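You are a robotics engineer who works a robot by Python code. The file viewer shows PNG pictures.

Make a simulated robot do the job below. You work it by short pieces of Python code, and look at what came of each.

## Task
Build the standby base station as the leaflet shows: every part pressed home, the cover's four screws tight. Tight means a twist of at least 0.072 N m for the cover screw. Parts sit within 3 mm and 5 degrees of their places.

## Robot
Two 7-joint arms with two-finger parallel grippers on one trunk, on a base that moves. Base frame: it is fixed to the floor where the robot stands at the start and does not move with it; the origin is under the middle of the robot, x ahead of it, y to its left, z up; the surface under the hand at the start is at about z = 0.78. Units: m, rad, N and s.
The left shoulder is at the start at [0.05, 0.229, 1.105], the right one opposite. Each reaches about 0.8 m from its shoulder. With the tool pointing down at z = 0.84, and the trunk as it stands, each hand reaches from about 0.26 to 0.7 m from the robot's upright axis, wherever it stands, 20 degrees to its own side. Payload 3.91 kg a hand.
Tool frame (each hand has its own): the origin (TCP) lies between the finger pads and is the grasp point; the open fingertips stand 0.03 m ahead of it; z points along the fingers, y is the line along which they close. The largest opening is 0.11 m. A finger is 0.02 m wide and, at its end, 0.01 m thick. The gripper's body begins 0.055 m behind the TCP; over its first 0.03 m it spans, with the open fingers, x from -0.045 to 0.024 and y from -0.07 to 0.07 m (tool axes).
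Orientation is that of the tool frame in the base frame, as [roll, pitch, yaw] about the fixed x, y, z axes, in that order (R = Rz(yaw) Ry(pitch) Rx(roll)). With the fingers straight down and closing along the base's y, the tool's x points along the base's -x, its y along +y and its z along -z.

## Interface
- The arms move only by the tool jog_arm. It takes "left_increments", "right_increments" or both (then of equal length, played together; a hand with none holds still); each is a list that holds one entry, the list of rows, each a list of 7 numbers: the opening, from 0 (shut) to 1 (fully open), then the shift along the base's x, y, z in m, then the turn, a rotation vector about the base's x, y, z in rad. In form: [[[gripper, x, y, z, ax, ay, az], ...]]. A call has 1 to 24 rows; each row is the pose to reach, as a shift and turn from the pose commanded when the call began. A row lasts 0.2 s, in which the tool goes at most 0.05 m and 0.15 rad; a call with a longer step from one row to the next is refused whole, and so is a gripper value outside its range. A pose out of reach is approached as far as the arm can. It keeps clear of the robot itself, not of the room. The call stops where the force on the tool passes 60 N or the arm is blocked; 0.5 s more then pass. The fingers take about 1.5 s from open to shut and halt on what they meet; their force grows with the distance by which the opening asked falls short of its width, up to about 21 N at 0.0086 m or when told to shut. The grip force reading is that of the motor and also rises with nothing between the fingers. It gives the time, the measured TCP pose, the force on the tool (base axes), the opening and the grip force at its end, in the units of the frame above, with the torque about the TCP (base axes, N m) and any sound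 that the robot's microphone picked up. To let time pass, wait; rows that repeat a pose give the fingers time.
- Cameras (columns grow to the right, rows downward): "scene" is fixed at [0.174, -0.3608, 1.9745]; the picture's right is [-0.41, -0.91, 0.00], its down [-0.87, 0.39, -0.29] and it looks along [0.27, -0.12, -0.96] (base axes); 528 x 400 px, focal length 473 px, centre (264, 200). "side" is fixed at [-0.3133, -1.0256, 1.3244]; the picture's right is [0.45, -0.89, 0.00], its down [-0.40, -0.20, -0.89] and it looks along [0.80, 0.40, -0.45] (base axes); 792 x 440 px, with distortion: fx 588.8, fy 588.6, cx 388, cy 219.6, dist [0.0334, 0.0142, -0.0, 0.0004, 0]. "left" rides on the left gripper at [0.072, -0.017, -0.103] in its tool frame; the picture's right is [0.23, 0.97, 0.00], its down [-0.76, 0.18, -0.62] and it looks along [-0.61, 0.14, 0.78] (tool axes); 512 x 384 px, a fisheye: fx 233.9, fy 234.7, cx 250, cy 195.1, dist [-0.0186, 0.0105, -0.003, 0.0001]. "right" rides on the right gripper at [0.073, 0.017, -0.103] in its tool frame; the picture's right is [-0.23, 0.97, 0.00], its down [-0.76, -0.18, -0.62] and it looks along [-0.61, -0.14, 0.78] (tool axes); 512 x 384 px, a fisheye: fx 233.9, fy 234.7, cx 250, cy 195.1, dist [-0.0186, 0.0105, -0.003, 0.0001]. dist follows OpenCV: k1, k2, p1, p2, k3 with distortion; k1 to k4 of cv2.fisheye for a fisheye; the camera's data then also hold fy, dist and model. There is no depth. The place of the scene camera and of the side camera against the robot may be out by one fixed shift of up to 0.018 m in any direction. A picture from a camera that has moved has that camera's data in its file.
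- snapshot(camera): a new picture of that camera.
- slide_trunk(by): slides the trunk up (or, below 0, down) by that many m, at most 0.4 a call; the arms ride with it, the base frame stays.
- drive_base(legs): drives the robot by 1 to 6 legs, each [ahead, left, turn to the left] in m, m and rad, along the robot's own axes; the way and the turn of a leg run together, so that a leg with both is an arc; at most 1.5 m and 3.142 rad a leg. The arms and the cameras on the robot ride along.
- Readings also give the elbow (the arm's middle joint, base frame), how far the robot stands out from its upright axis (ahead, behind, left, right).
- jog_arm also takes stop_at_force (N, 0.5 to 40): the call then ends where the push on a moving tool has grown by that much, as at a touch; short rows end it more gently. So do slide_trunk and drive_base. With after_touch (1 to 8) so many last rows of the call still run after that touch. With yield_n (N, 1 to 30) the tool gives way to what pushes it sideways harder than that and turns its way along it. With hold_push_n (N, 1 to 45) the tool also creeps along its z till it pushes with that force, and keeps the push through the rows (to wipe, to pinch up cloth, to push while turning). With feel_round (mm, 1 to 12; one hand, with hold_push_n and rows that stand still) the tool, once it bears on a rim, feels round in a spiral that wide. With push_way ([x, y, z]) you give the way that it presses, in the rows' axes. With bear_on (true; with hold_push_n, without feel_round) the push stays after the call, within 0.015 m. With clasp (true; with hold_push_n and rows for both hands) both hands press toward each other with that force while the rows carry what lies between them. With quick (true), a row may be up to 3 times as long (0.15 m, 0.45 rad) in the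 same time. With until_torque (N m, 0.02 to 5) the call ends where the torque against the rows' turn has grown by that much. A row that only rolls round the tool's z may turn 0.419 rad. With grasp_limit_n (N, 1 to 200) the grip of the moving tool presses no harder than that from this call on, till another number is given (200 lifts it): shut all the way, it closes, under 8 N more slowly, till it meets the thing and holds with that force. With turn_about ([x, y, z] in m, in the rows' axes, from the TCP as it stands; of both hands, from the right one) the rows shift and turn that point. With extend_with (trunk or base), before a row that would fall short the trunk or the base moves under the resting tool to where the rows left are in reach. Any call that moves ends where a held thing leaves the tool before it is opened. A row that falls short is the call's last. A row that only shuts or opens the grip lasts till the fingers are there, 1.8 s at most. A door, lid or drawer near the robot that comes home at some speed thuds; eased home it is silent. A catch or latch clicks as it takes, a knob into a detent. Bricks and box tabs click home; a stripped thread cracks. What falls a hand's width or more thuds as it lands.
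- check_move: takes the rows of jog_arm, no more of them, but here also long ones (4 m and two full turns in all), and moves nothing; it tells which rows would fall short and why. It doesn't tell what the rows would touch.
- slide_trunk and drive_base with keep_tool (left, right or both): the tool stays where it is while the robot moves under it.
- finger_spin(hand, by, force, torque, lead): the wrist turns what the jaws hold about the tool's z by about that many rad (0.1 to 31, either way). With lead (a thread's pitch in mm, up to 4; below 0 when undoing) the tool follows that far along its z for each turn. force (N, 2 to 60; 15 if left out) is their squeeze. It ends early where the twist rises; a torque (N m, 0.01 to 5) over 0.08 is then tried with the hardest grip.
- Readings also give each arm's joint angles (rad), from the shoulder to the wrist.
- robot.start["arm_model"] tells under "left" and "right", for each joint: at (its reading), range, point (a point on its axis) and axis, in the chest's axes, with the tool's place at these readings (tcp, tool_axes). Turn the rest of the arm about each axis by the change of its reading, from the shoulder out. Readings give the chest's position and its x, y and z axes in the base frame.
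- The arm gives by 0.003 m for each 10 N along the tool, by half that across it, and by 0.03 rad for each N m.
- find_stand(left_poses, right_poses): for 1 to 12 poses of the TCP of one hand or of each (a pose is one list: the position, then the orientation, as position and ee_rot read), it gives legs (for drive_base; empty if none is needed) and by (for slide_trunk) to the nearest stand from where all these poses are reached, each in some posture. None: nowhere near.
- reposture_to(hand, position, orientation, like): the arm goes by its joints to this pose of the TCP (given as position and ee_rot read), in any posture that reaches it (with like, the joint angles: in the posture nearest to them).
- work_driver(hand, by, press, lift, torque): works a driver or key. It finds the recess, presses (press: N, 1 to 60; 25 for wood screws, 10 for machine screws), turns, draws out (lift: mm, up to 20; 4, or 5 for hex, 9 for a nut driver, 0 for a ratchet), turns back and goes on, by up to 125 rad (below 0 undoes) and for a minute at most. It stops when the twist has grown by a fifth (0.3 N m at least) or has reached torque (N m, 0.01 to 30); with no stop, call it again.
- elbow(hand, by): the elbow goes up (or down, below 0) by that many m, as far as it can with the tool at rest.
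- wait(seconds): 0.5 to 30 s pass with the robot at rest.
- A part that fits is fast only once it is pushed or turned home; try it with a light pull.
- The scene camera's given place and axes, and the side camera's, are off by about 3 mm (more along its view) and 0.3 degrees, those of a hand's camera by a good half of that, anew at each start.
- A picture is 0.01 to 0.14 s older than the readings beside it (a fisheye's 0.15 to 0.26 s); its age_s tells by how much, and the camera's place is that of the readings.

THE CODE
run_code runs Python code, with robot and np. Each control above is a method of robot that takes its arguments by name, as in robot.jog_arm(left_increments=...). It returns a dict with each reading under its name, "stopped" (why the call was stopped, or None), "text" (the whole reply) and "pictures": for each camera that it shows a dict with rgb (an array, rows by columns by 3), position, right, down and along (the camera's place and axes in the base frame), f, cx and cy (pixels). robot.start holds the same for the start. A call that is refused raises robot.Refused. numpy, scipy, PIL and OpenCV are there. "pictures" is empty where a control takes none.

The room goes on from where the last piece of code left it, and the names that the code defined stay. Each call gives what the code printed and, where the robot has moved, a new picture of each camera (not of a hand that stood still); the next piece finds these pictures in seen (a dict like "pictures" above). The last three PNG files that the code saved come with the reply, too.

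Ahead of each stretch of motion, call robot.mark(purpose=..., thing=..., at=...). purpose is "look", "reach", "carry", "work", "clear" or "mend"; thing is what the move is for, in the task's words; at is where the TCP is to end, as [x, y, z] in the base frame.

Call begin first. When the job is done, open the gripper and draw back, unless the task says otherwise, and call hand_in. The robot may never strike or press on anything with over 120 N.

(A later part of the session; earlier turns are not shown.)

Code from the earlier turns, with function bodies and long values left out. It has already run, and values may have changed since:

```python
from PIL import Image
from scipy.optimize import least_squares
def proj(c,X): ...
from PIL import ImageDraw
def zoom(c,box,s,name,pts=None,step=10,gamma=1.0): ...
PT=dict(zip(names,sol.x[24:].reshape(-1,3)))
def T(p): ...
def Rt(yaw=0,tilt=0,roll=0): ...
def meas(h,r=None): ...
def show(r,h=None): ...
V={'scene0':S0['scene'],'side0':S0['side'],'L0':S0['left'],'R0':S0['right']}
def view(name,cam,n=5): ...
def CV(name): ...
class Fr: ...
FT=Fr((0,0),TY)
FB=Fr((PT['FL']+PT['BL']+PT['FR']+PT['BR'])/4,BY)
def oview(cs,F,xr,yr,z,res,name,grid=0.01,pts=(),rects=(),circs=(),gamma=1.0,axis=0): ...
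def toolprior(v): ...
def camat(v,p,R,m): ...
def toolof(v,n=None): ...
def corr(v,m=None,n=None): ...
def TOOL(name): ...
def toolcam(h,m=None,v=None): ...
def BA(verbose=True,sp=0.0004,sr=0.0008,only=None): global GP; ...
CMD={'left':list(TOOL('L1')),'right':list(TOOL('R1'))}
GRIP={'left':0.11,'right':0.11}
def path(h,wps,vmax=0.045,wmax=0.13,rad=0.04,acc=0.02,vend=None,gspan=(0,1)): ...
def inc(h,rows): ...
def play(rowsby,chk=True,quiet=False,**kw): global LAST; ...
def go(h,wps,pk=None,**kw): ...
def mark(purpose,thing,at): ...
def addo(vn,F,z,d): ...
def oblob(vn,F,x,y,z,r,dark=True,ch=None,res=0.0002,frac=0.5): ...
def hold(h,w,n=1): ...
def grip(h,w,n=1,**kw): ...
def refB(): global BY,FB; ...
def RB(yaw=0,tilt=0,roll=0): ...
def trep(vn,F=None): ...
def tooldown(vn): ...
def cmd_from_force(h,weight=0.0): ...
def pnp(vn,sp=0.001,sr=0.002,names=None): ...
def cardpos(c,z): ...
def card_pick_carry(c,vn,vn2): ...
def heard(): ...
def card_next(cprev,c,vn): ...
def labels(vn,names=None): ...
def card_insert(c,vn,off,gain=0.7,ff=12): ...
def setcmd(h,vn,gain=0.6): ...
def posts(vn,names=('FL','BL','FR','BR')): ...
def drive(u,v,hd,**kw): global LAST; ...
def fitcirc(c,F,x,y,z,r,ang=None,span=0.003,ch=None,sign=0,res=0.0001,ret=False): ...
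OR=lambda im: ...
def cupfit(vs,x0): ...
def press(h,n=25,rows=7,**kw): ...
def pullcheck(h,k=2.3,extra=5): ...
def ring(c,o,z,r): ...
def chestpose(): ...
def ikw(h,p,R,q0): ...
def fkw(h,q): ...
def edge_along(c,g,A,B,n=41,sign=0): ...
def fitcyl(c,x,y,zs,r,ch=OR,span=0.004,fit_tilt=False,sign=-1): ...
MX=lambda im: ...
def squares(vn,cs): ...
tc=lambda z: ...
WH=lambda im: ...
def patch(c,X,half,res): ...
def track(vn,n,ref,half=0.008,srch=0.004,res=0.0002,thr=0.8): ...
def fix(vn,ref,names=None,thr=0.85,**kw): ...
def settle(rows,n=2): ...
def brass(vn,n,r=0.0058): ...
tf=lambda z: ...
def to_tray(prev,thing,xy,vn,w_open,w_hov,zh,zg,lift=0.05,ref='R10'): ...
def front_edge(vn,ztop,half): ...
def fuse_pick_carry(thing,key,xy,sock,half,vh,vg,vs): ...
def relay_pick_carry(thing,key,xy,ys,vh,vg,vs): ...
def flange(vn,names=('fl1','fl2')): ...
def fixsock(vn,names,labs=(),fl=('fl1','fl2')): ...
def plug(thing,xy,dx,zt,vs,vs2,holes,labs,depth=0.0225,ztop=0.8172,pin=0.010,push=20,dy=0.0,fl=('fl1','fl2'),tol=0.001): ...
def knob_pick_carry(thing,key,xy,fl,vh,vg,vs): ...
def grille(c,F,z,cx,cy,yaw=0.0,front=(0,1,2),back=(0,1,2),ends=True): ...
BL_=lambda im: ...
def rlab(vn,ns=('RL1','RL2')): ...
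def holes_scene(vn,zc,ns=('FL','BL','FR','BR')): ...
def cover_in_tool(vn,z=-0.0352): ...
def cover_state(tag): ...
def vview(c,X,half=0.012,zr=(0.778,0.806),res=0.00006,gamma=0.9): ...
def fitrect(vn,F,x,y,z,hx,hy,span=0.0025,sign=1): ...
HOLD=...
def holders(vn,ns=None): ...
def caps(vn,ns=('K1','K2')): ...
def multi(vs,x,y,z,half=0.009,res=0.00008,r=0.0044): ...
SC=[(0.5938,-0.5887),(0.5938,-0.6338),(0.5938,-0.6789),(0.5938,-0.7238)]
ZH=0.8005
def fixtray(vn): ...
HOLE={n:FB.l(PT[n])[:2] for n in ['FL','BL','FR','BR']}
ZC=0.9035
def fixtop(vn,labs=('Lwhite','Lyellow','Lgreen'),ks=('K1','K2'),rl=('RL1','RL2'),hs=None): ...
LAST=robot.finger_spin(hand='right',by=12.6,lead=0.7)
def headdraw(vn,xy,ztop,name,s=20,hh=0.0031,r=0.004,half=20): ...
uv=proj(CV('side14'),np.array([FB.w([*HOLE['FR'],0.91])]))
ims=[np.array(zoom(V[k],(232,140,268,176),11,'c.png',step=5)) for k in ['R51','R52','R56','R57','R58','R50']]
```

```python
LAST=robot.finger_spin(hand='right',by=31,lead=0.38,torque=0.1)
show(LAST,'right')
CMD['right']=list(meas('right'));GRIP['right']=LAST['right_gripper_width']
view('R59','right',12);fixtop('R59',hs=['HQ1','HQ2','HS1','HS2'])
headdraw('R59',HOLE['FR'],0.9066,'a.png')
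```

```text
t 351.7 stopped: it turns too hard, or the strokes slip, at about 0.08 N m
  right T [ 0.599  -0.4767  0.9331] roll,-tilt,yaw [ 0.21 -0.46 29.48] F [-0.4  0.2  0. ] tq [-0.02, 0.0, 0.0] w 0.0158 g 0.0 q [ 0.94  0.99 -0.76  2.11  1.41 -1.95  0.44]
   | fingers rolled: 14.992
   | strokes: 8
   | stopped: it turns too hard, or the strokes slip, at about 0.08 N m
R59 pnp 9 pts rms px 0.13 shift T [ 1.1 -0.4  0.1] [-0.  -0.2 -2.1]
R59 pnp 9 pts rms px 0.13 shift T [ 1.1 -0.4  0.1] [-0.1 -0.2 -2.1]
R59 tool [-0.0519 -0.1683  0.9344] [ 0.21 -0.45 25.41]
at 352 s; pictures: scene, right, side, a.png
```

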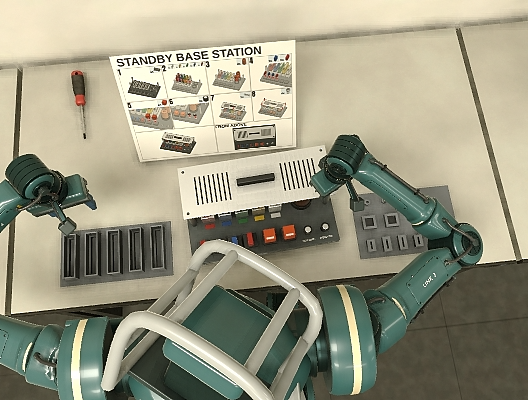

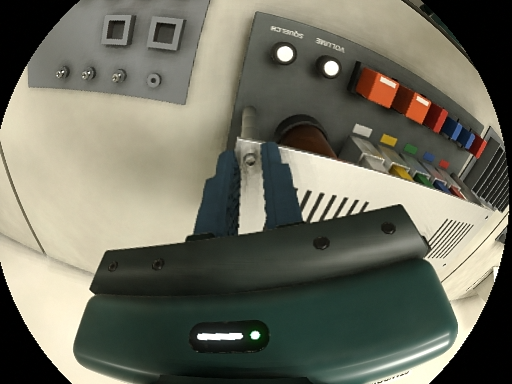

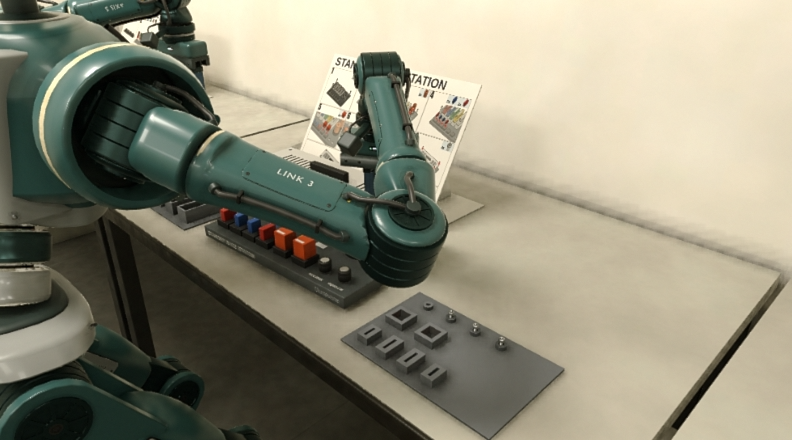

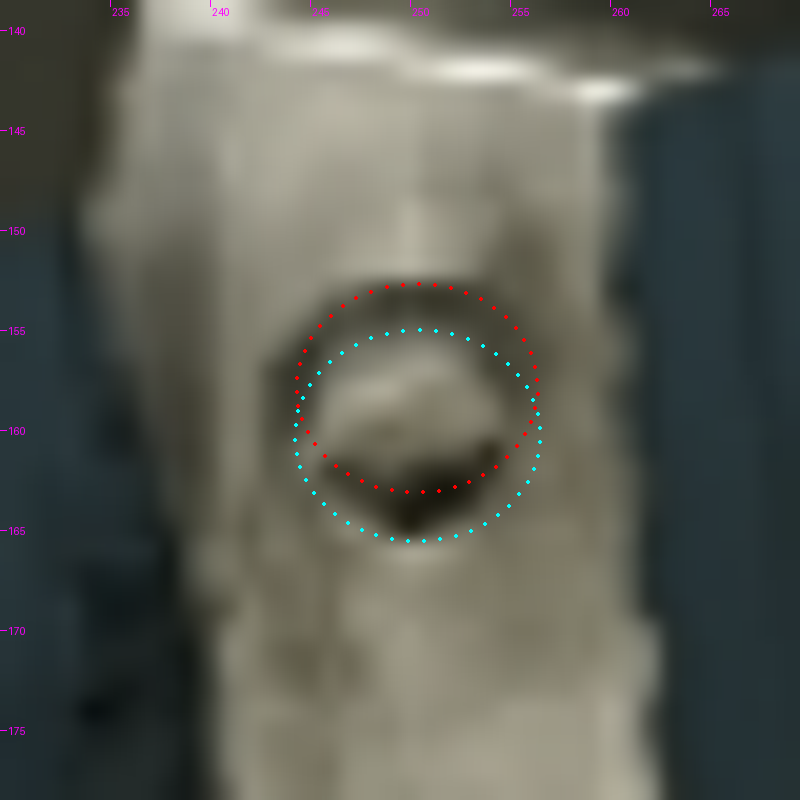

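```python
view('scene59','scene',12)
print(holes_scene('scene49',ZC));print(holes_scene('scene59',ZC))
```

```text
hole FL [-0.3  0.7 27.9]
hole BL [ 0.7  0.3 28. ]
hole FR [-1.1 -0.  26. ]
hole BR [-0.7 -0.7 23.9]
None
hole FL [ 0.2  1.1 28.5]
hole BL [ 0.6  0.5 31.5]
hole FR [ 1.3 -5.5 22.1]
hole BR [-1.  -0.4 27.8]
None
at 352 s; pictures: none, as the robot has not moved
```

```python
c=CV('R59');p,R=TOOL('R59')
print([k for k in c.keys()])
def fakecam(pt,Rt_,vn='R59'):
    c=dict(CV(vn));p,R=TOOL(vn);M=Rt_@R.T
    c['position']=pt+M@(np.array(c['position'])-p)
    for k in('right','down','along'): c[k]=M@np.array(c[k])
    return c
for yaw in (4,15,29,40):
  for z in (0.8265,0.848,0.88):
    cc=fakecam(FT.w([*SC[1],z]),Rt(yaw))
    uv=proj(cc,np.array([FB.w([*HOLE['FR'],0.9035]),FB.w([*HOLE['FR'],0.9085])]));print(yaw,z,np.round(uv,1).tolist())
```

```text
['position', 'right', 'down', 'along', 'f', 'cx', 'cy', 'fy', 'dist', 'model', 'age_s', 'rgb', 'cam', 'read', 'tool', 'tooldiff']
4 0.8265 [[525.6, 247.3], [529.7, 253.7]]
4 0.848 [[507.6, 221.6], [511.9, 227.3]]
4 0.88 [[480.7, 189.0], [484.8, 193.7]]
15 0.8265 [[497.4, 279.2], [500.6, 285.3]]
15 0.848 [[483.3, 254.3], [486.7, 259.9]]
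15 0.88 [[461.8, 221.6], [465.2, 226.3]]
29 0.8265 [[459.1, 311.4], [461.4, 317.1]]
29 0.848 [[448.8, 287.5], [451.3, 292.9]]
29 0.88 [[432.8, 255.4], [435.3, 260.1]]
40 0.8265 [[427.9, 331.1], [429.6, 336.6]]
40 0.848 [[419.9, 308.2], [421.8, 313.4]]
40 0.88 [[407.4, 276.6], [409.4, 281.3]]
at 352 s; pictures: none, as the robot has not moved
```

```python
cs=CV('scene59')
def hitz(c,u,v,z):
    s=least_squares(lambda q:proj(c,np.array([[q[0],q[1],z]]))[0]-[u,v],[0.6,-0.4]);return np.array([*s.x,z])
print('leaflet top',T(hitz(cs,110,56.5,1.045)),T(hitz(cs,295,40,1.045)),'bottom',T(hitz(cs,141,162,0.785)),T(hitz(cs,296,147,0.785)))
p0=CMD['right'][0]
tg=FT.w([*SC[1],0.848])
mark('reach','cover screw',FT.w([*SC[1],0.8265]))
wps=[(p0+[0,0,0.03],None,0.016),(FT.w([SC[1][0],SC[1][1]+0.01,0.955]),Rt(15),0.016),(tg,Rt(15),0.016)]
rows=settle(path('right',wps,vmax=0.04,rad=[0.015,0.06]),2);print(len(rows))
play({'right':rows})
view('R60','right',12);fixtray('R60')
c=CV('R60');a=np.linspace(0,2*np.pi,24)
uv=proj(c,np.array([FB.w([*HOLE['FR'],ZC])]))[0].astype(int)
pts=proj(c,np.array([FB.w([*HOLE['FR'],ZC]),FB.w([*HOLE['FR'],ZC+0.005])]))
zoom(c,(uv[0]-25,uv[1]-25,uv[0]+25,uv[1]+25),16,'a.png',pts=pts,step=5)
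```

```text
leaflet top [ 0.91985 -0.01064  1.045  ] [ 0.91797 -0.42724  1.045  ] bottom [ 0.76868 -0.01006  0.785  ] [ 0.76738 -0.42686  0.785  ]
11
  read-cmd right [ 2.6 -0.5  2. ] [-1.5 -4.5 -5.5]
t 354.0 stopped: None
  right T [ 0.5964 -0.6343  0.85  ] roll,-tilt,yaw [-0.15 -0.23 14.69] F [-0.3  0.6 -0.3] tq [0.0, 0.0, 0.0] w 0.0158 g 0.0 q [ 0.81  1.42 -0.96  1.9   1.42 -1.46  0.19]
   | right joints allow a turn about the tool's z of: [2.793, -3.142]
R60 pnp 2 pts rms px 0.02 shift T [-0.9 -1.2 -0.5] [-0.1  0.  -0.1]
R60 pnp 2 pts rms px 0.03 shift T [-0.9 -1.2 -0.5] [-0.1  0.  -0.2]
R60 tool [ 0.5964 -0.6354  0.85  ] [-0.14 -0.12 14.71]
at 354 s; pictures: scene, right, side, a.png
```

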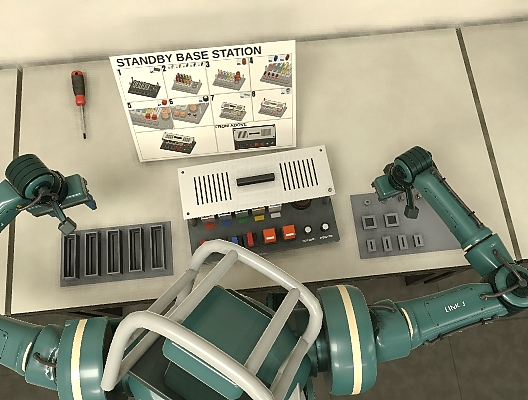

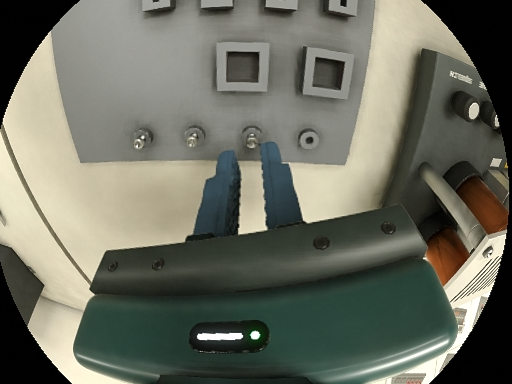

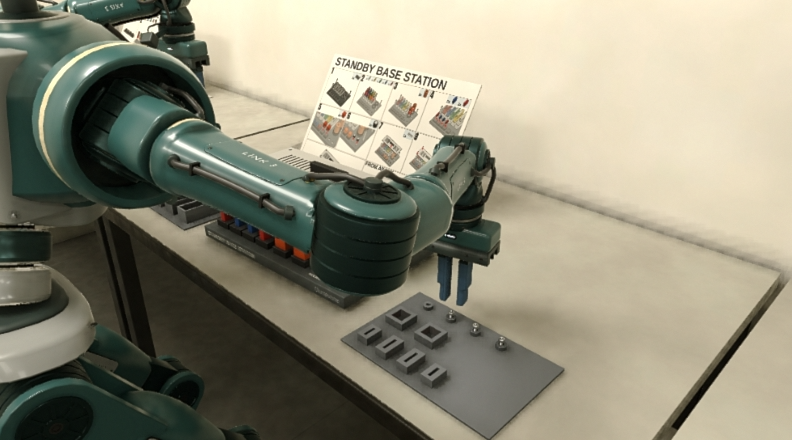

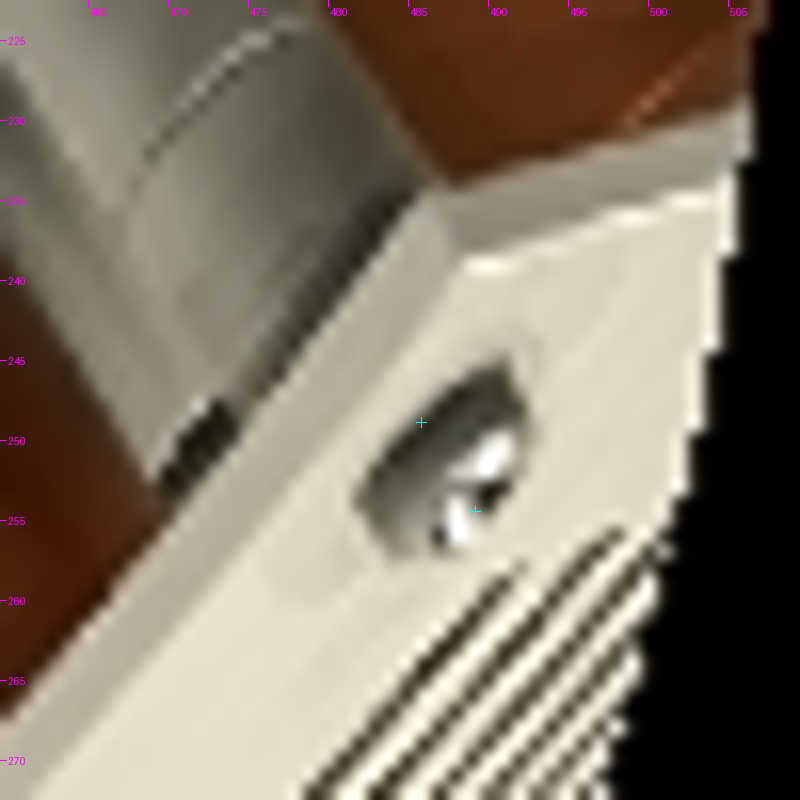

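```python
def sidecheck(vn,n,name,h=0.0031,half=22,s=18):
    c=CV(vn);xy=HOLE[n];a=np.linspace(0,2*np.pi,40)
    u,v=proj(c,np.array([FB.w([*xy,ZC])]))[0].astype(int);box=(u-half,v-half,u+half,v+half)
    im=zoom(c,box,s,name,step=5);d=ImageDraw.Draw(im)
    def dots(P,col):
        for q in proj(c,np.array([FB.w(x) for x in P])):
            x=(q[0]-box[0]+.5)*s;y=(q[1]-box[1]+.5)*s;d.ellipse([x-1.5,y-1.5,x+1.5,y+1.5],fill=col)
    dots([[xy[0]+0.004*np.cos(t),xy[1]+0.004*np.sin(t),ZC] for t in a],(255,0,0))
    dots([[xy[0]+0.004*np.cos(t),xy[1]+0.004*np.sin(t),ZC+h] for t in a],(0,255,255))
    sx,sy=np.sign(xy);X,Y=xy[0]+sx*0.010,xy[1]+sy*0.010
    for z in(ZC,ZC-0.004):
        dots([[X-sx*t,Y,z] for t in np.linspace(0,0.04,30)]+[[X,Y-sy*t,z] for t in np.linspace(0,0.04,30)],(255,255,0))
    im.save(name)
sidecheck('R60','FR','a.png')
print(holders('R60'))
c=CV('R60')
oview(['R60'],FT,(0.575,0.615),(-0.735,-0.575),ZH,0.00015,'b.png',circs=[(*s,0.004) for s in SC])
print(HOLD)
```

```text
{'HQ1': [10.7, 10.7], 'HQ2': [10.5, 10.6]}
{'HQ1': (0.539, -0.5847, 0.01, 0.01), 'HQ2': (0.539, -0.6427, 0.01, 0.01), 'HS1': (0.48, -0.58, 0.0098, 0.0022), 'HS2': (0.48, -0.62, 0.012, 0.0022), 'HS3': (0.48, -0.66, 0.012, 0.0022), 'HS4': (0.48, -0.7, 0.0098, 0.0022)}
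at 354 s; pictures: a.png, b.png
```

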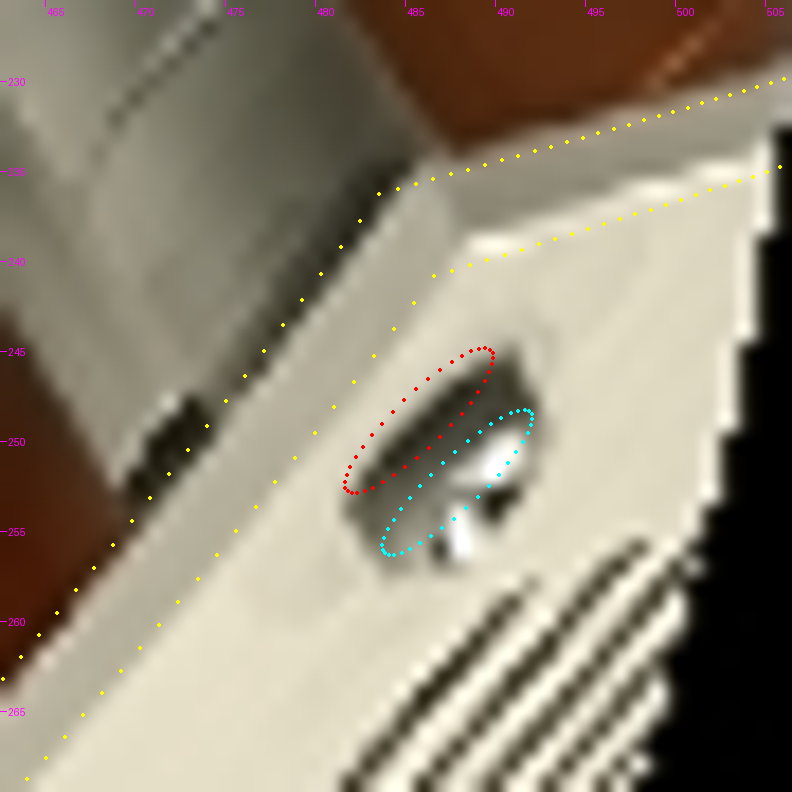

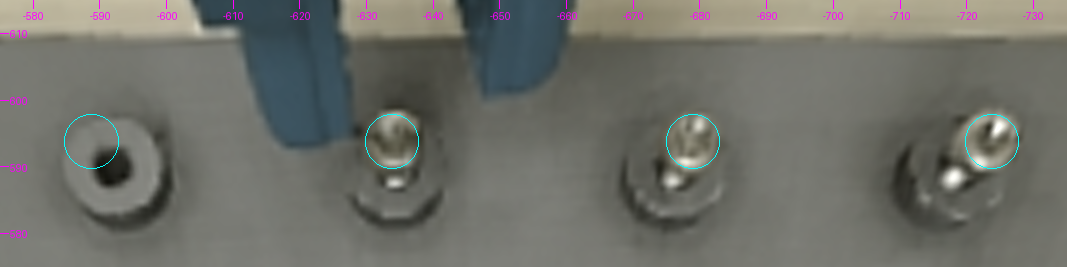

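```python
setcmd('right','R60',0.7)
tg=FT.w([SC[1][0]+0.0002,SC[1][1],0.8268])
rows=settle(path('right',[(tg,Rt(15),0.016)],vmax=0.02,acc=0.008),1)
play({'right':rows},chk=False)
view('R61','right',8);fixtray('R61')
zoom(V['R61'],(225,135,275,185),14,'a.png')
```

```text
read-cmd right [1.3 0.4 0. ] [-3.2 -1.9 -2.5]
t 355.0 stopped: None
  right T [ 0.5953 -0.6334  0.8268] roll,-tilt,yaw [-0.21 -0.06 14.86] F [-0.3  0.7 -0.2] tq [0.01, -0.03, 0.04] w 0.0158 g 0.0 q [ 0.77  1.4  -0.99  1.89  1.38 -1.41  0.2 ]
   | right joints allow a turn about the tool's z of: [2.793, -3.142]
R61 pnp 2 pts rms px 0.07 shift T [-0.2 -0.9  1.8] [ 0.1  0.1 -0.5]
R61 pnp 2 pts rms px 0.07 shift T [-0.2 -0.9  1.8] [ 0.1  0.1 -0.5]
R61 tool [ 0.5953 -0.6342  0.8286] [-0.19 -0.07 14.78]
at 355 s; pictures: scene, right, side, a.png
```

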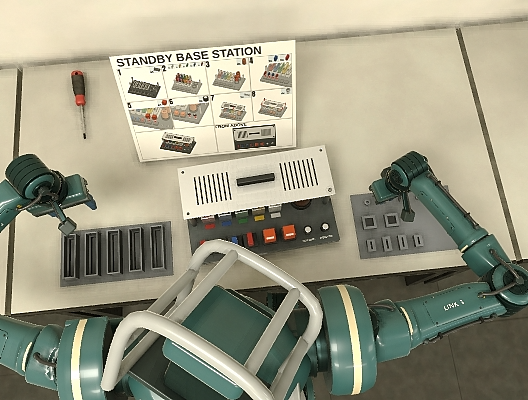

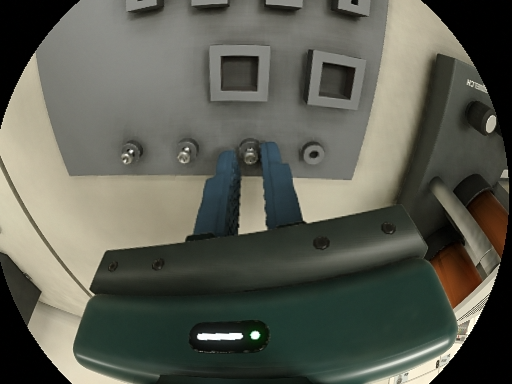

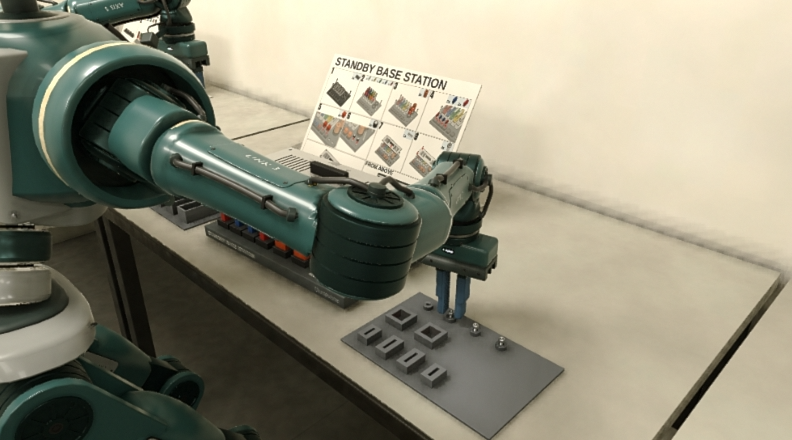

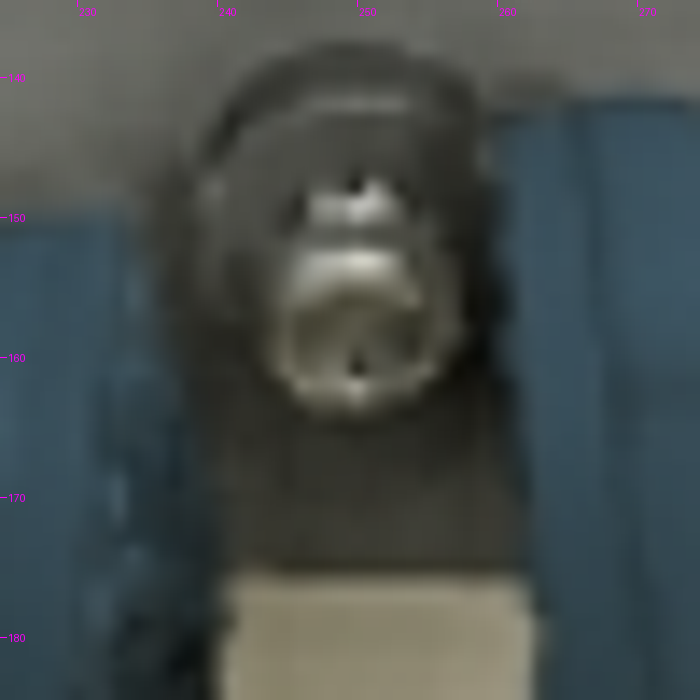

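```python
p0,R0=CMD['right'];d=FT.R@np.array([-0.0009,0.0002,-0.0016])
rows=[(p0+d*0.6,R0,0.016),(p0+d,R0,0.016),(p0+d,R0,0.0),(p0+d,R0,0.0)]
play({'right':rows},chk=False)
view('R62','right',8);fixtray('R62')
zoom(V['R62'],(225,135,275,185),14,'a.png')
```

```text
read-cmd right [1.2 0.4 0.2] [-3.2 -1.9 -2.5]
t 356.1 stopped: None
  right T [ 0.5943 -0.6332  0.8254] roll,-tilt,yaw [-0.21 -0.06 14.86] F [-0.4 -0.  -0.4] tq [-0.02, 0.0, 0.03] w 0.0082 g 20.9 q [ 0.76  1.4  -0.99  1.89  1.38 -1.4   0.2 ]
   | right joints allow a turn about the tool's z of: [2.793, -3.142]
R62 pnp 2 pts rms px 0.08 shift T [-0.7 -0.  -0.7] [ 0.1 -0.  -0.7]
R62 pnp 2 pts rms px 0.08 shift T [-0.7 -0.  -0.6] [ 0.1 -0.  -0.7]
R62 tool [ 0.5944 -0.6332  0.8252] [-0.21 -0.07 14.79]
at 356 s; pictures: scene, right, side, a.png
```

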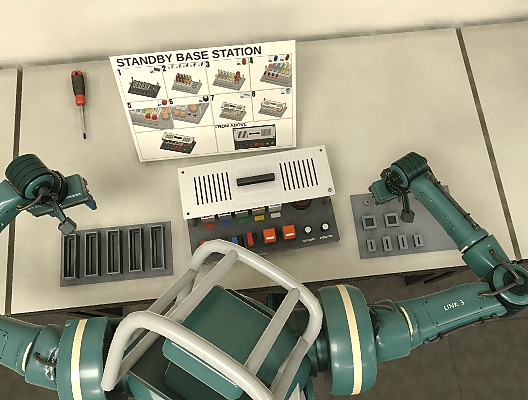

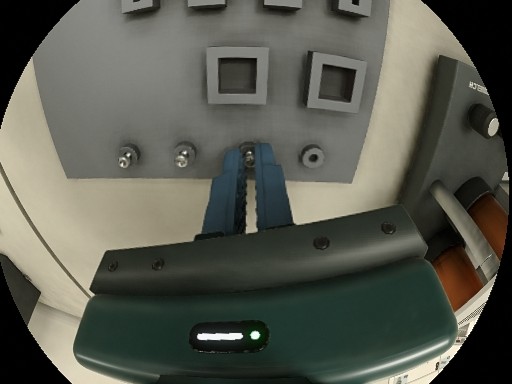

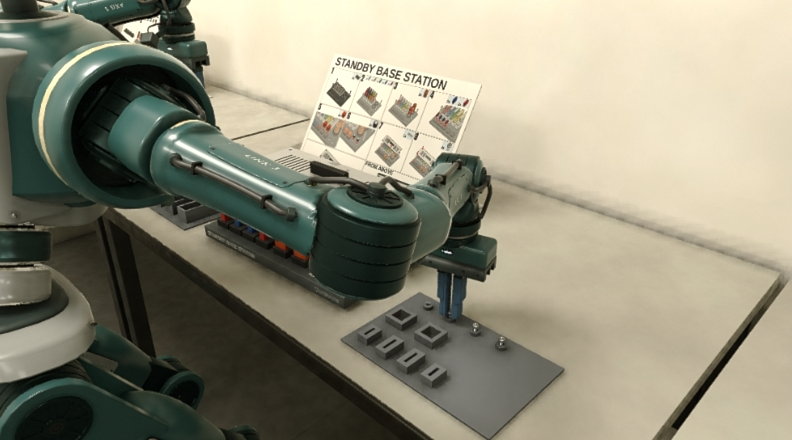

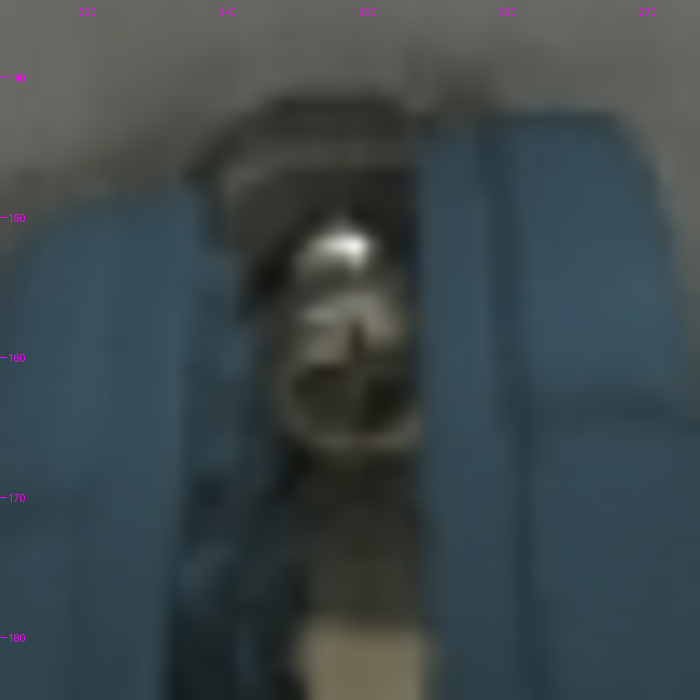

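```python
p0,R0=CMD['right']
tg=FB.w([HOLE['BL'][0]+0.0006,HOLE['BL'][1],0.9545])
mark('carry','cover screw',FB.w([*HOLE['BL'],0.937]))
wps=[(p0+[0,0,0.03],R0,0.0),(FT.w([0.60,-0.61,0.99]),Rt(12),0.0),(tg+[0,0,0.04],RB(),0.0),(tg,RB(),0.0)]
rows=settle(path('right',wps,vmax=0.045,rad=[0.012,0.06,0.03],acc=0.012,vend=0.008),2);print(len(rows))
play({'right':rows})
view('R63','right',10)
Image.fromarray(V['R63']['rgb']).resize((1024,768),Image.BICUBIC).save('a.png')
print(list(PT))
```

```text
22
  read-cmd right [0.1 2.5 0.2] [2.5 1.2 2.2]
t 360.6 stopped: None
  right T [ 0.683  -0.1334  0.9547] roll,-tilt,yaw [0.15 0.06 3.97] F [ 0.1 -0.3  0.1] tq [0.01, 0.0, -0.01] w 0.0082 g 21.3 q [ 1.58 -0.03 -1.48  1.25  1.56 -1.66  1.21]
   | right joints allow a turn about the tool's z of: [1.745, -4.189]
['FL', 'BL', 'FR', 'BR', 'Lred', 'Lblue', 'Lgreen', 'Lyellow', 'Lwhite', 'gSq', 'rSq', 'ySq', 'wSq', 'bSq', 'rackFR', 'rackFL', 'shaft2', 'trayFL', 'trayBL', 'trayBR', 'trayFR', 'knob1', 'knob2', 'covH1', 'covH2', 'covh1', 'covh2', 'covh3', 'covh4', 'covhdlF', 'covhdlB', 'leafTL', 'leafTR', 'leafBR', 'fl2', 'fl1', 'F1f', 'F1b', 'F2f', 'F2b', 'F3f', 'F3b', 'F4f', 'F4b', 'R1f', 'R1l', 'R1r', 'R2f', 'R2l', 'R2r', 'sWfr', 'sWfl', 'sWbr', 'sWbl', 'sRfr', 'sRfl', 'Sred', 'Sblue', 'Sgreen', 'Syellow', 'Swhite', 'fb1', 'fr1', 'fr2', 'fb2', 'ry1', 'ry2', 'sc1', 'sc2', 'sc3', 'sc4', 'RL1', 'RL2', 'HQ1', 'HQ2', 'HS1', 'HS2', 'HS3', 'HS4', 'K1', 'K2']
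at 361 s; pictures: scene, right, side, a.png
```

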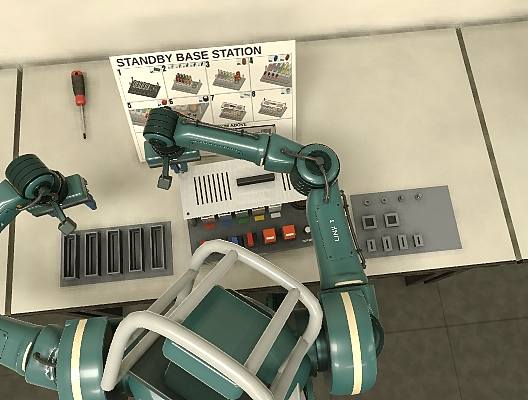

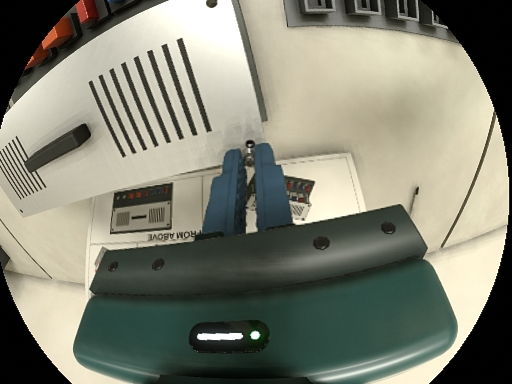

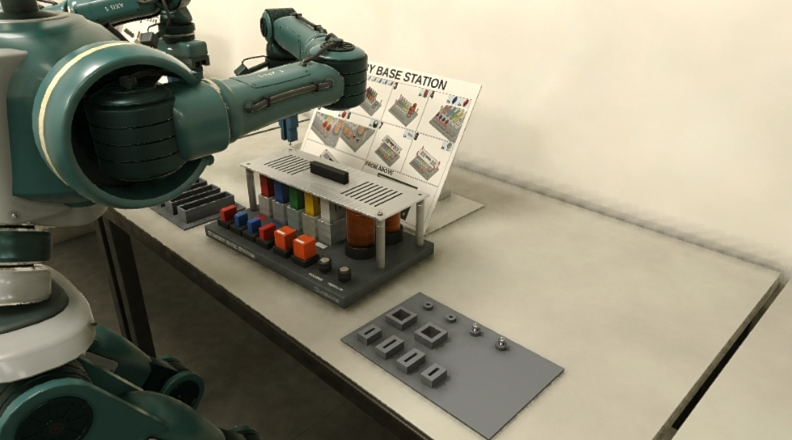

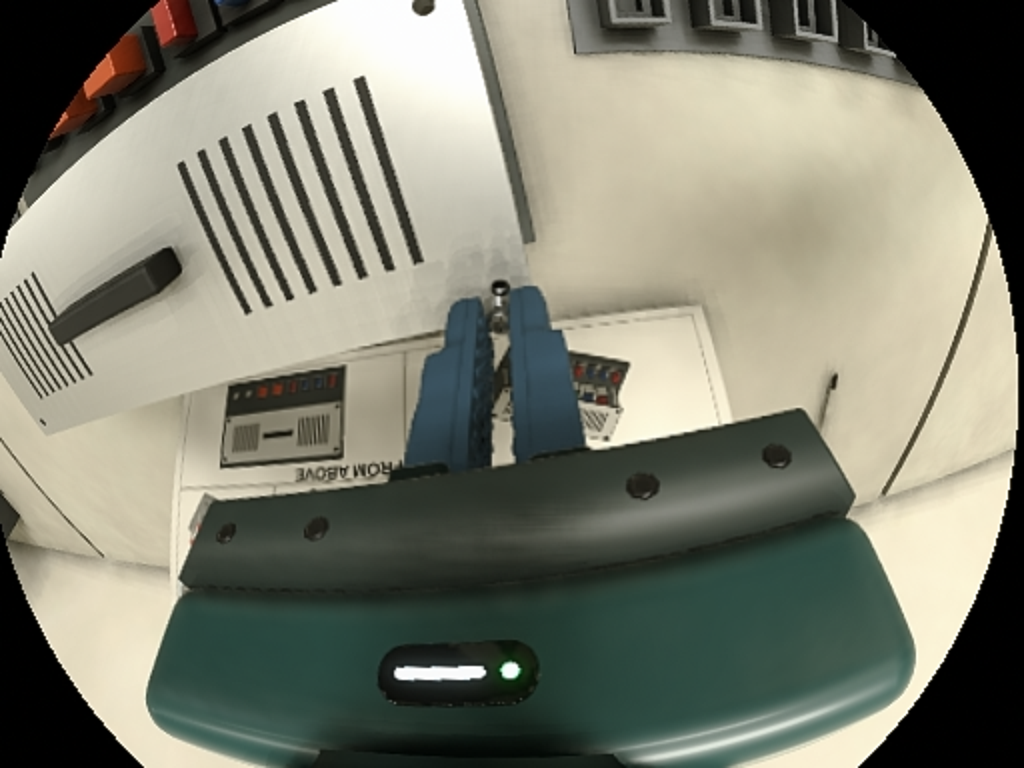

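```python
def grille2(vn,side,z=ZC,ks=range(8),c0=(0,0)):
    c=CV(vn);F=FB;g=c['rgb'].astype(np.float32).mean(2);p=np.array([c0[0],c0[1],0,1.0])
    for it in range(4):
        def W(a,b):
            a,b=np.broadcast_arrays(np.array(a,float),np.array(b,float));cs,sn=np.cos(p[2]),np.sin(p[2])
            return F.o+np.stack([p[0]+p[3]*(cs*a-sn*b),p[1]+p[3]*(sn*a+cs*b),0*a+z],-1)@F.R.T
        obs=[]
        for k in ks:
            b0=side*(0.065+0.011*k);As=np.linspace(-0.03,0.03,7)
            A,B=W(As,b0-0.0048),W(As,b0+0.0048);f1,_=edge_along(c,g,A,B,n=61,sign=-1);f2,_=edge_along(c,g,A,B,n=61,sign=1)
            for e in A+(B-A)*((f1+f2)/2)[:,None]: obs.append((F.l(e),1,b0))
            for sb in(-1,1):
                A,B=W([sb*0.030],b0),W([sb*0.040],b0);f,_=edge_along(c,g,A,B,n=61,sign=1)
                obs+= [(F.l((A+(B-A)*f[:,None])[0]),0,sb*0.035)]*2
        def r(q):
            cs,sn=np.cos(q[2]),np.sin(q[2]);return np.array([((cs*(e[0]-q[0])+sn*(e[1]-q[1])) if ax==0 else (-sn*(e[0]-q[0])+cs*(e[1]-q[1])))/q[3]-t for e,ax,t in obs])
        s_=least_squares(r,p,loss='cauchy',f_scale=0.0002,x_scale=[.001,.001,.01,.01]);p=s_.x
    cz=c['position'][2];zt=cz-(cz-z)/p[3]
    return p,float(np.median(np.abs(s_.fun))),zt
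g=grille2('R63',1,c0=(0,0));print(g)
zt=g[2]
g2=grille2('R63',1,z=zt);print(g2)
print(fitcirc('R63',FB,0.0516,0.1676,zt,0.0033,sign=1,span=0.002,ang=range(80,281,6)))
print(fitcirc('R63',FB,-0.0518,0.1674,zt,0.0033,sign=1,span=0.002))
trep('R63')
c=CV('R63');p,R=TOOL('R63')
uv=proj(c,np.array([p+R@[0.0006,0,0.042],p+R@[0.0006,0,0.025]]));u,v=uv[0].astype(int)
zoom(c,(u-25,v-25,u+25,v+25),16,'a.png',pts=uv,step=5)
s=view('side15','side',12);u,v=proj(CV('side15'),np.array([FB.w([*HOLE['FR'],ZC])]))[0].astype(int)
zoom(s,(u-20,v-25,u+50,v+20),13,'b.png')
```

```text
(array([-0.00032,  0.00014, -0.00458,  1.00464]), 8.460346515935108e-05, np.float64(0.904220255724617))
(array([-0.00041,  0.00098, -0.00445,  1.00018]), 8.283971861450246e-05, np.float64(0.9042487793807951))
(np.float64(0.052088290241471054), np.float64(0.16925179791902545), np.float64(0.003460910768127781), 9.708072757809699e-05)
(np.float64(-0.05163571742940567), np.float64(0.16920621989554474), np.float64(0.003378206354191068), 0.0001090067889260994)
R63 tool [0.0527 0.1687 0.9548] [0.17 0.06 0.11]
at 361 s; pictures: a.png, b.png
```

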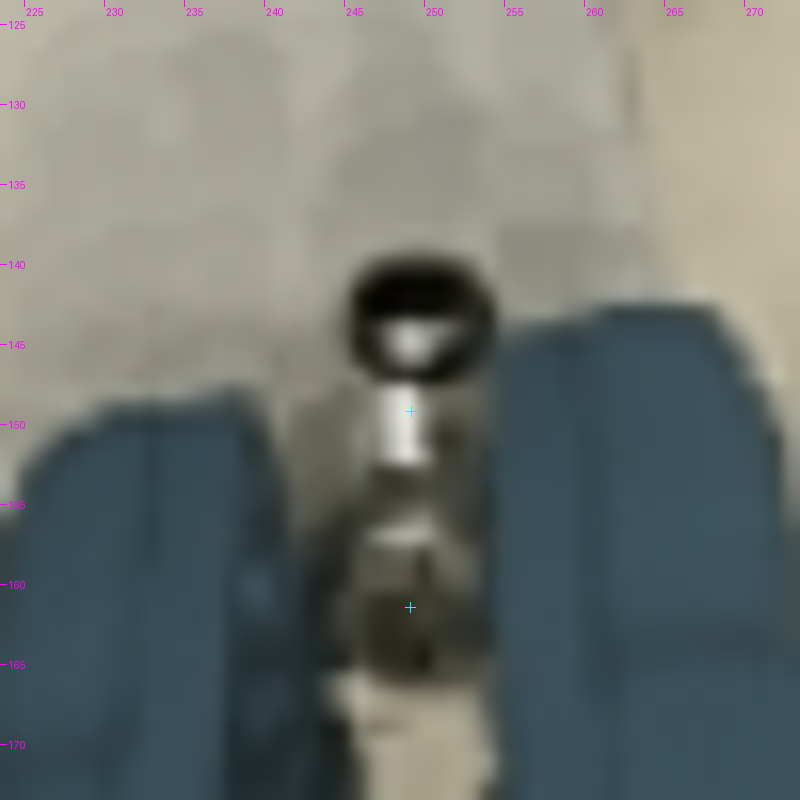

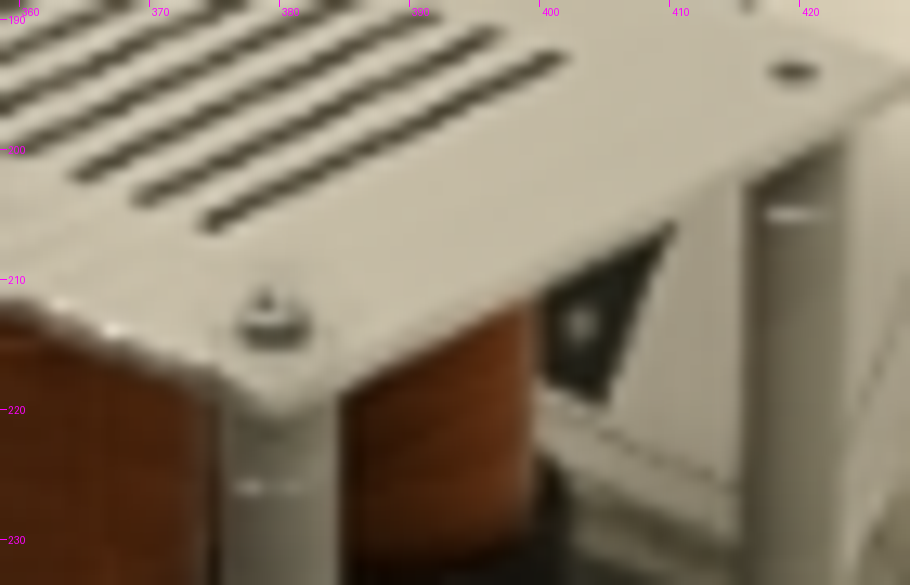

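```python
def holecheck(vn,n,side,xoff=0.0006,L=0.042):
    g=grille2(vn,side);g=grille2(vn,side,z=g[2]);zt=g[2]
    p,R=TOOL(vn);tip=FB.l(p+R@[xoff,0,L])
    f=fitcirc(vn,FB,tip[0],tip[1],zt,0.0034,sign=1,span=0.0022,ang=range(85,276,5))
    print('cover z',round(zt,4),'hole',np.round(f,4),'tip',np.round(tip,4),'hole-tip mm',np.round((np.array([f[0],f[1],zt])-tip)*1000,2))
    c=CV(vn);uv=proj(c,np.array([p+R@[xoff,0,L],p+R@[xoff,0,L-0.017],FB.w([f[0],f[1],zt])]));u,v=uv[0].astype(int)
    zoom(c,(u-25,v-25,u+25,v+25),16,'a.png',pts=uv,step=5)
    return np.array([f[0],f[1],zt])-tip
p0,R0=CMD['right'];d=FB.R@np.array([-0.0002,0.0002,-0.0065])
rows=[(p0+d*s,R0,0.0) for s in(0.3,0.7,1)]
play({'right':settle(rows,2)},chk=False)
view('R64','right',8);dd=holecheck('R64','BL',1)
```

```text
read-cmd right [-0.6  0.5 -0.8] [2.6 0.2 2.2]
t 361.7 stopped: None
  right T [ 0.682  -0.1352  0.9472] roll,-tilt,yaw [ 0.15 -0.    3.97] F [-0.7 -0.4 -0.3] tq [-0.02, 0.0, 0.0] w 0.0082 g 21.1 q [ 1.57 -0.03 -1.48  1.26  1.55 -1.65  1.21]
   | right joints allow a turn about the tool's z of: [1.745, -4.189]
cover z 0.9043 hole [0.0531 0.1676 0.0037 0.0001] tip [0.0517 0.168  0.9055] hole-tip mm [ 1.37 -0.37 -1.13]
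at 362 s; pictures: scene, right, side, a.png
```

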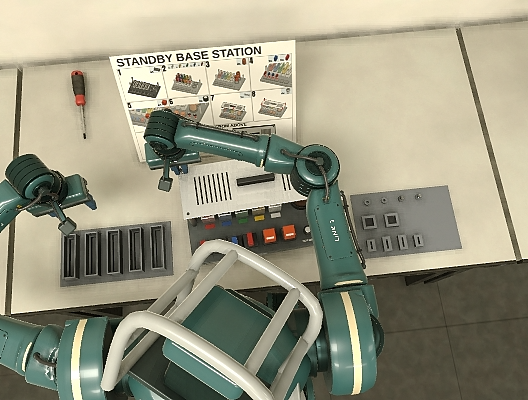

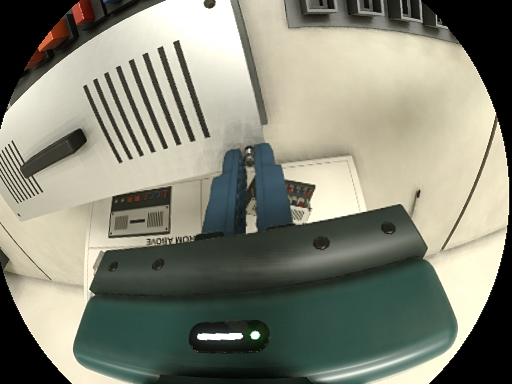

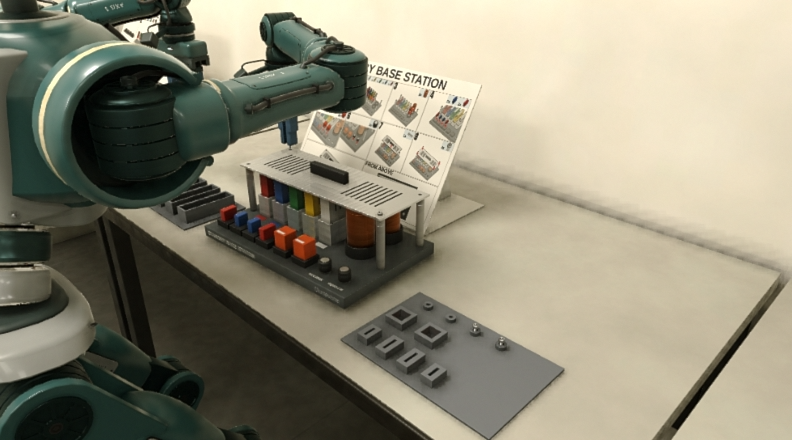

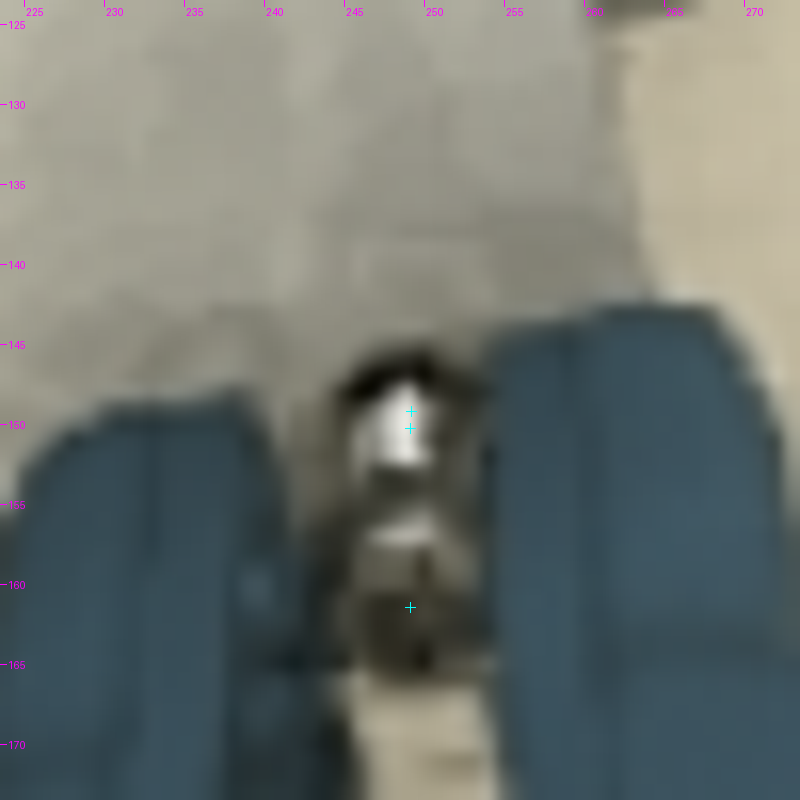

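```python
def covfix(vn,side):
    g=grille2(vn,side);g=grille2(vn,side,z=g[2]);return g[0],g[2]
def tocov(g,xy):
    cs,sn=np.cos(g[2]),np.sin(g[2]);d=np.array(xy)-g[:2];return np.array([cs*d[0]+sn*d[1],-sn*d[0]+cs*d[1]])
def fromcov(g,ab):
    cs,sn=np.cos(g[2]),np.sin(g[2]);return g[:2]+np.array([cs*ab[0]-sn*ab[1],sn*ab[0]+cs*ab[1]])
g,zt=covfix('R63',1);HC={'BL':tocov(g,[0.05209,0.16925]),'FL':tocov(g,[-0.05164,0.16921])};print(HC)
def tiperr(vn,n,side,xoff,L):
    g,zt=covfix(vn,side);h=fromcov(g,HC[n]);p,R=TOOL(vn);tip=FB.l(p+R@[xoff,0,L]);e=np.r_[h,zt]-tip
    print(vn,'hole-tip mm',np.round(e*1000,2),'TCP above cover',round(p[2]-zt,4),'yaw',round(g[2],4));return e
e=tiperr('R64','BL',1,0.0006,0.042)
```

```text
{'BL': array([0.05175, 0.1685 ]), 'FL': array([-0.05198,  0.168  ])}
R64 hole-tip mm [ 1.1   0.12 -1.13] TCP above cover 0.0431 yaw -0.003
at 362 s; pictures: none, as the robot has not moved
```

```python
p0,R0=CMD['right']
dz=[0.0002,0.0008,0.002,0.0035,0.005,0.0065,0.008,0.009,0.010,0.011,0.012,0.013]
rows=[(p0+FB.R@np.array([0.0007,0.0,-z]),R0,0.0) for z in dz]
play({'right':rows+[rows[-1]]},chk=False,stop_at_force=3)
view('R65','right',8);e=tiperr('R65','BL',1,0.0006,0.042)
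zoom(V['R65'],(225,130,275,180),14,'a.png')
```

```text
t 364.8 stopped: stopped in row 13 (right hand): the force on the tool changed by as much as was asked; the commanded pose now lies on the row's line, as far along as the tool got
  right T [ 0.6826 -0.1362  0.9357] roll,-tilt,yaw [0.26 0.06 3.97] F [-0.3  0.4  0. ] tq [0.0, 0.02, -0.02] w 0.0082 g 21.2 q [ 1.56 -0.02 -1.51  1.26  1.54 -1.62  1.21]
   | right joints allow a turn about the tool's z of: [1.745, -4.189]
   | stopped in row 13 (right hand): the force on the tool changed by as much as was asked; the commanded pose now lies on the row's line, as far along as the tool got
R65 hole-tip mm [0.66 1.08 9.54] TCP above cover 0.0325 yaw -0.0043
at 365 s; pictures: scene, right, side, a.png
```

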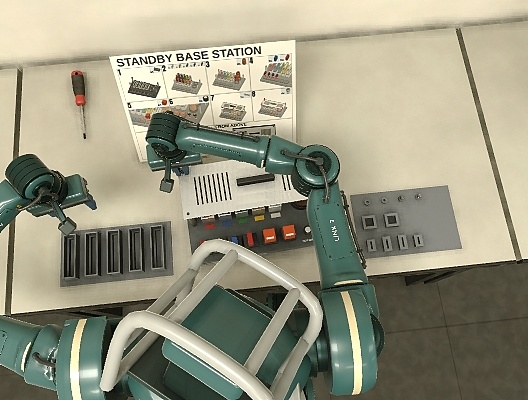

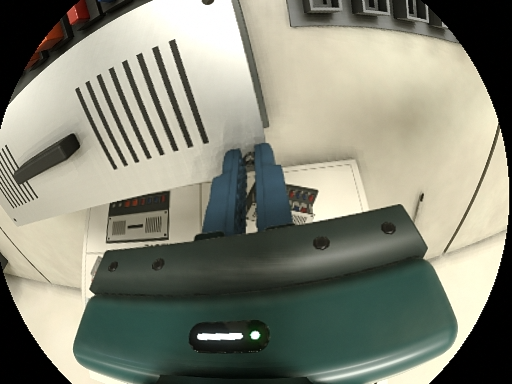

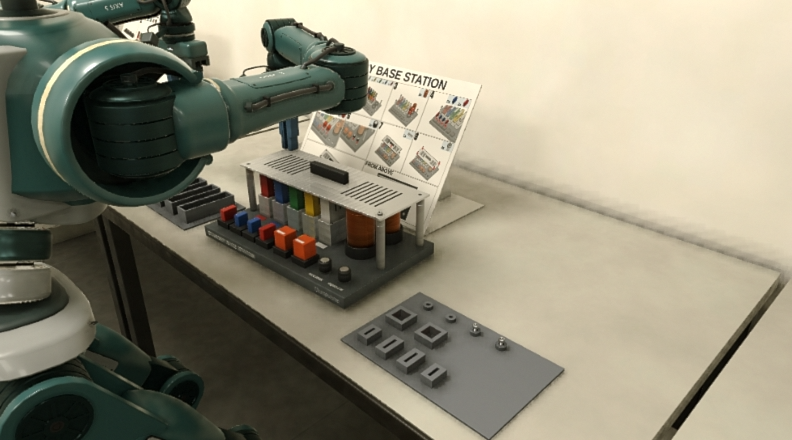

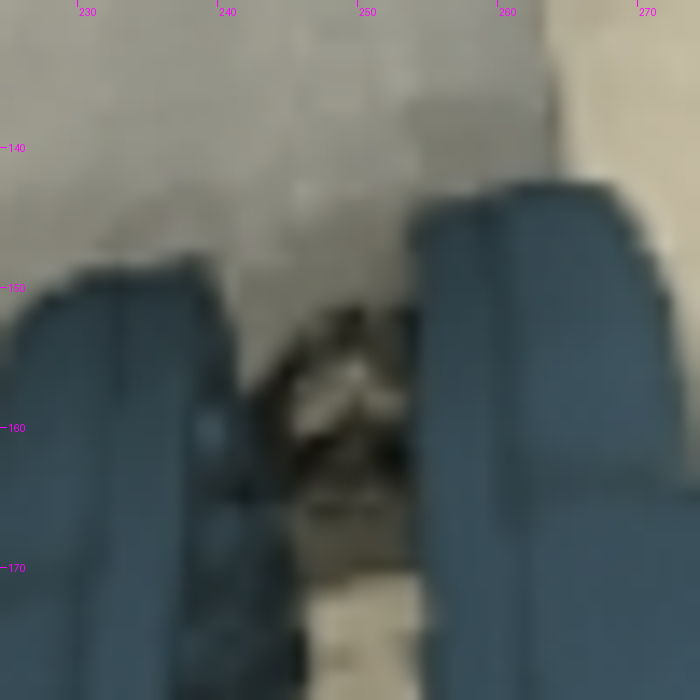

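```python
mark('work','cover screw',FB.w([*HOLE['BL'],0.9345]))
LAST=robot.finger_spin(hand='right',by=31,lead=0.35,torque=0.12)
show(LAST,'right')
CMD['right']=list(meas('right'));GRIP['right']=LAST['right_gripper_width']
view('R66','right',12);e=tiperr('R66','BL',1,0.0,0.027)
zoom(V['R66'],(225,135,275,185),14,'a.png')
s=view('side16','side',12);u,v=proj(CV('side16'),np.array([FB.w([*HOLE['BL'],ZC])]))[0].astype(int)
zoom(s,(u-25,v-25,u+25,v+20),14,'b.png')
```

```text
t 429.9 stopped: None
  right T [ 0.6817 -0.1355  0.9342] roll,-tilt,yaw [  -0.61    0.06 -124.6 ] F [0.4 0.6 0.7] tq [0.03, 0.02, 0.02] w 0.0151 g 0.2 q [ 2.22 -0.34 -2.51  1.26  2.77 -0.98  3.03]
   | fingers rolled: 13.334
   | strokes: 9
R66 hole-tip mm [ 0.44  0.57 -2.36] TCP above cover 0.0294 yaw -0.0046
at 430 s; pictures: scene, right, side, a.png, b.png
```

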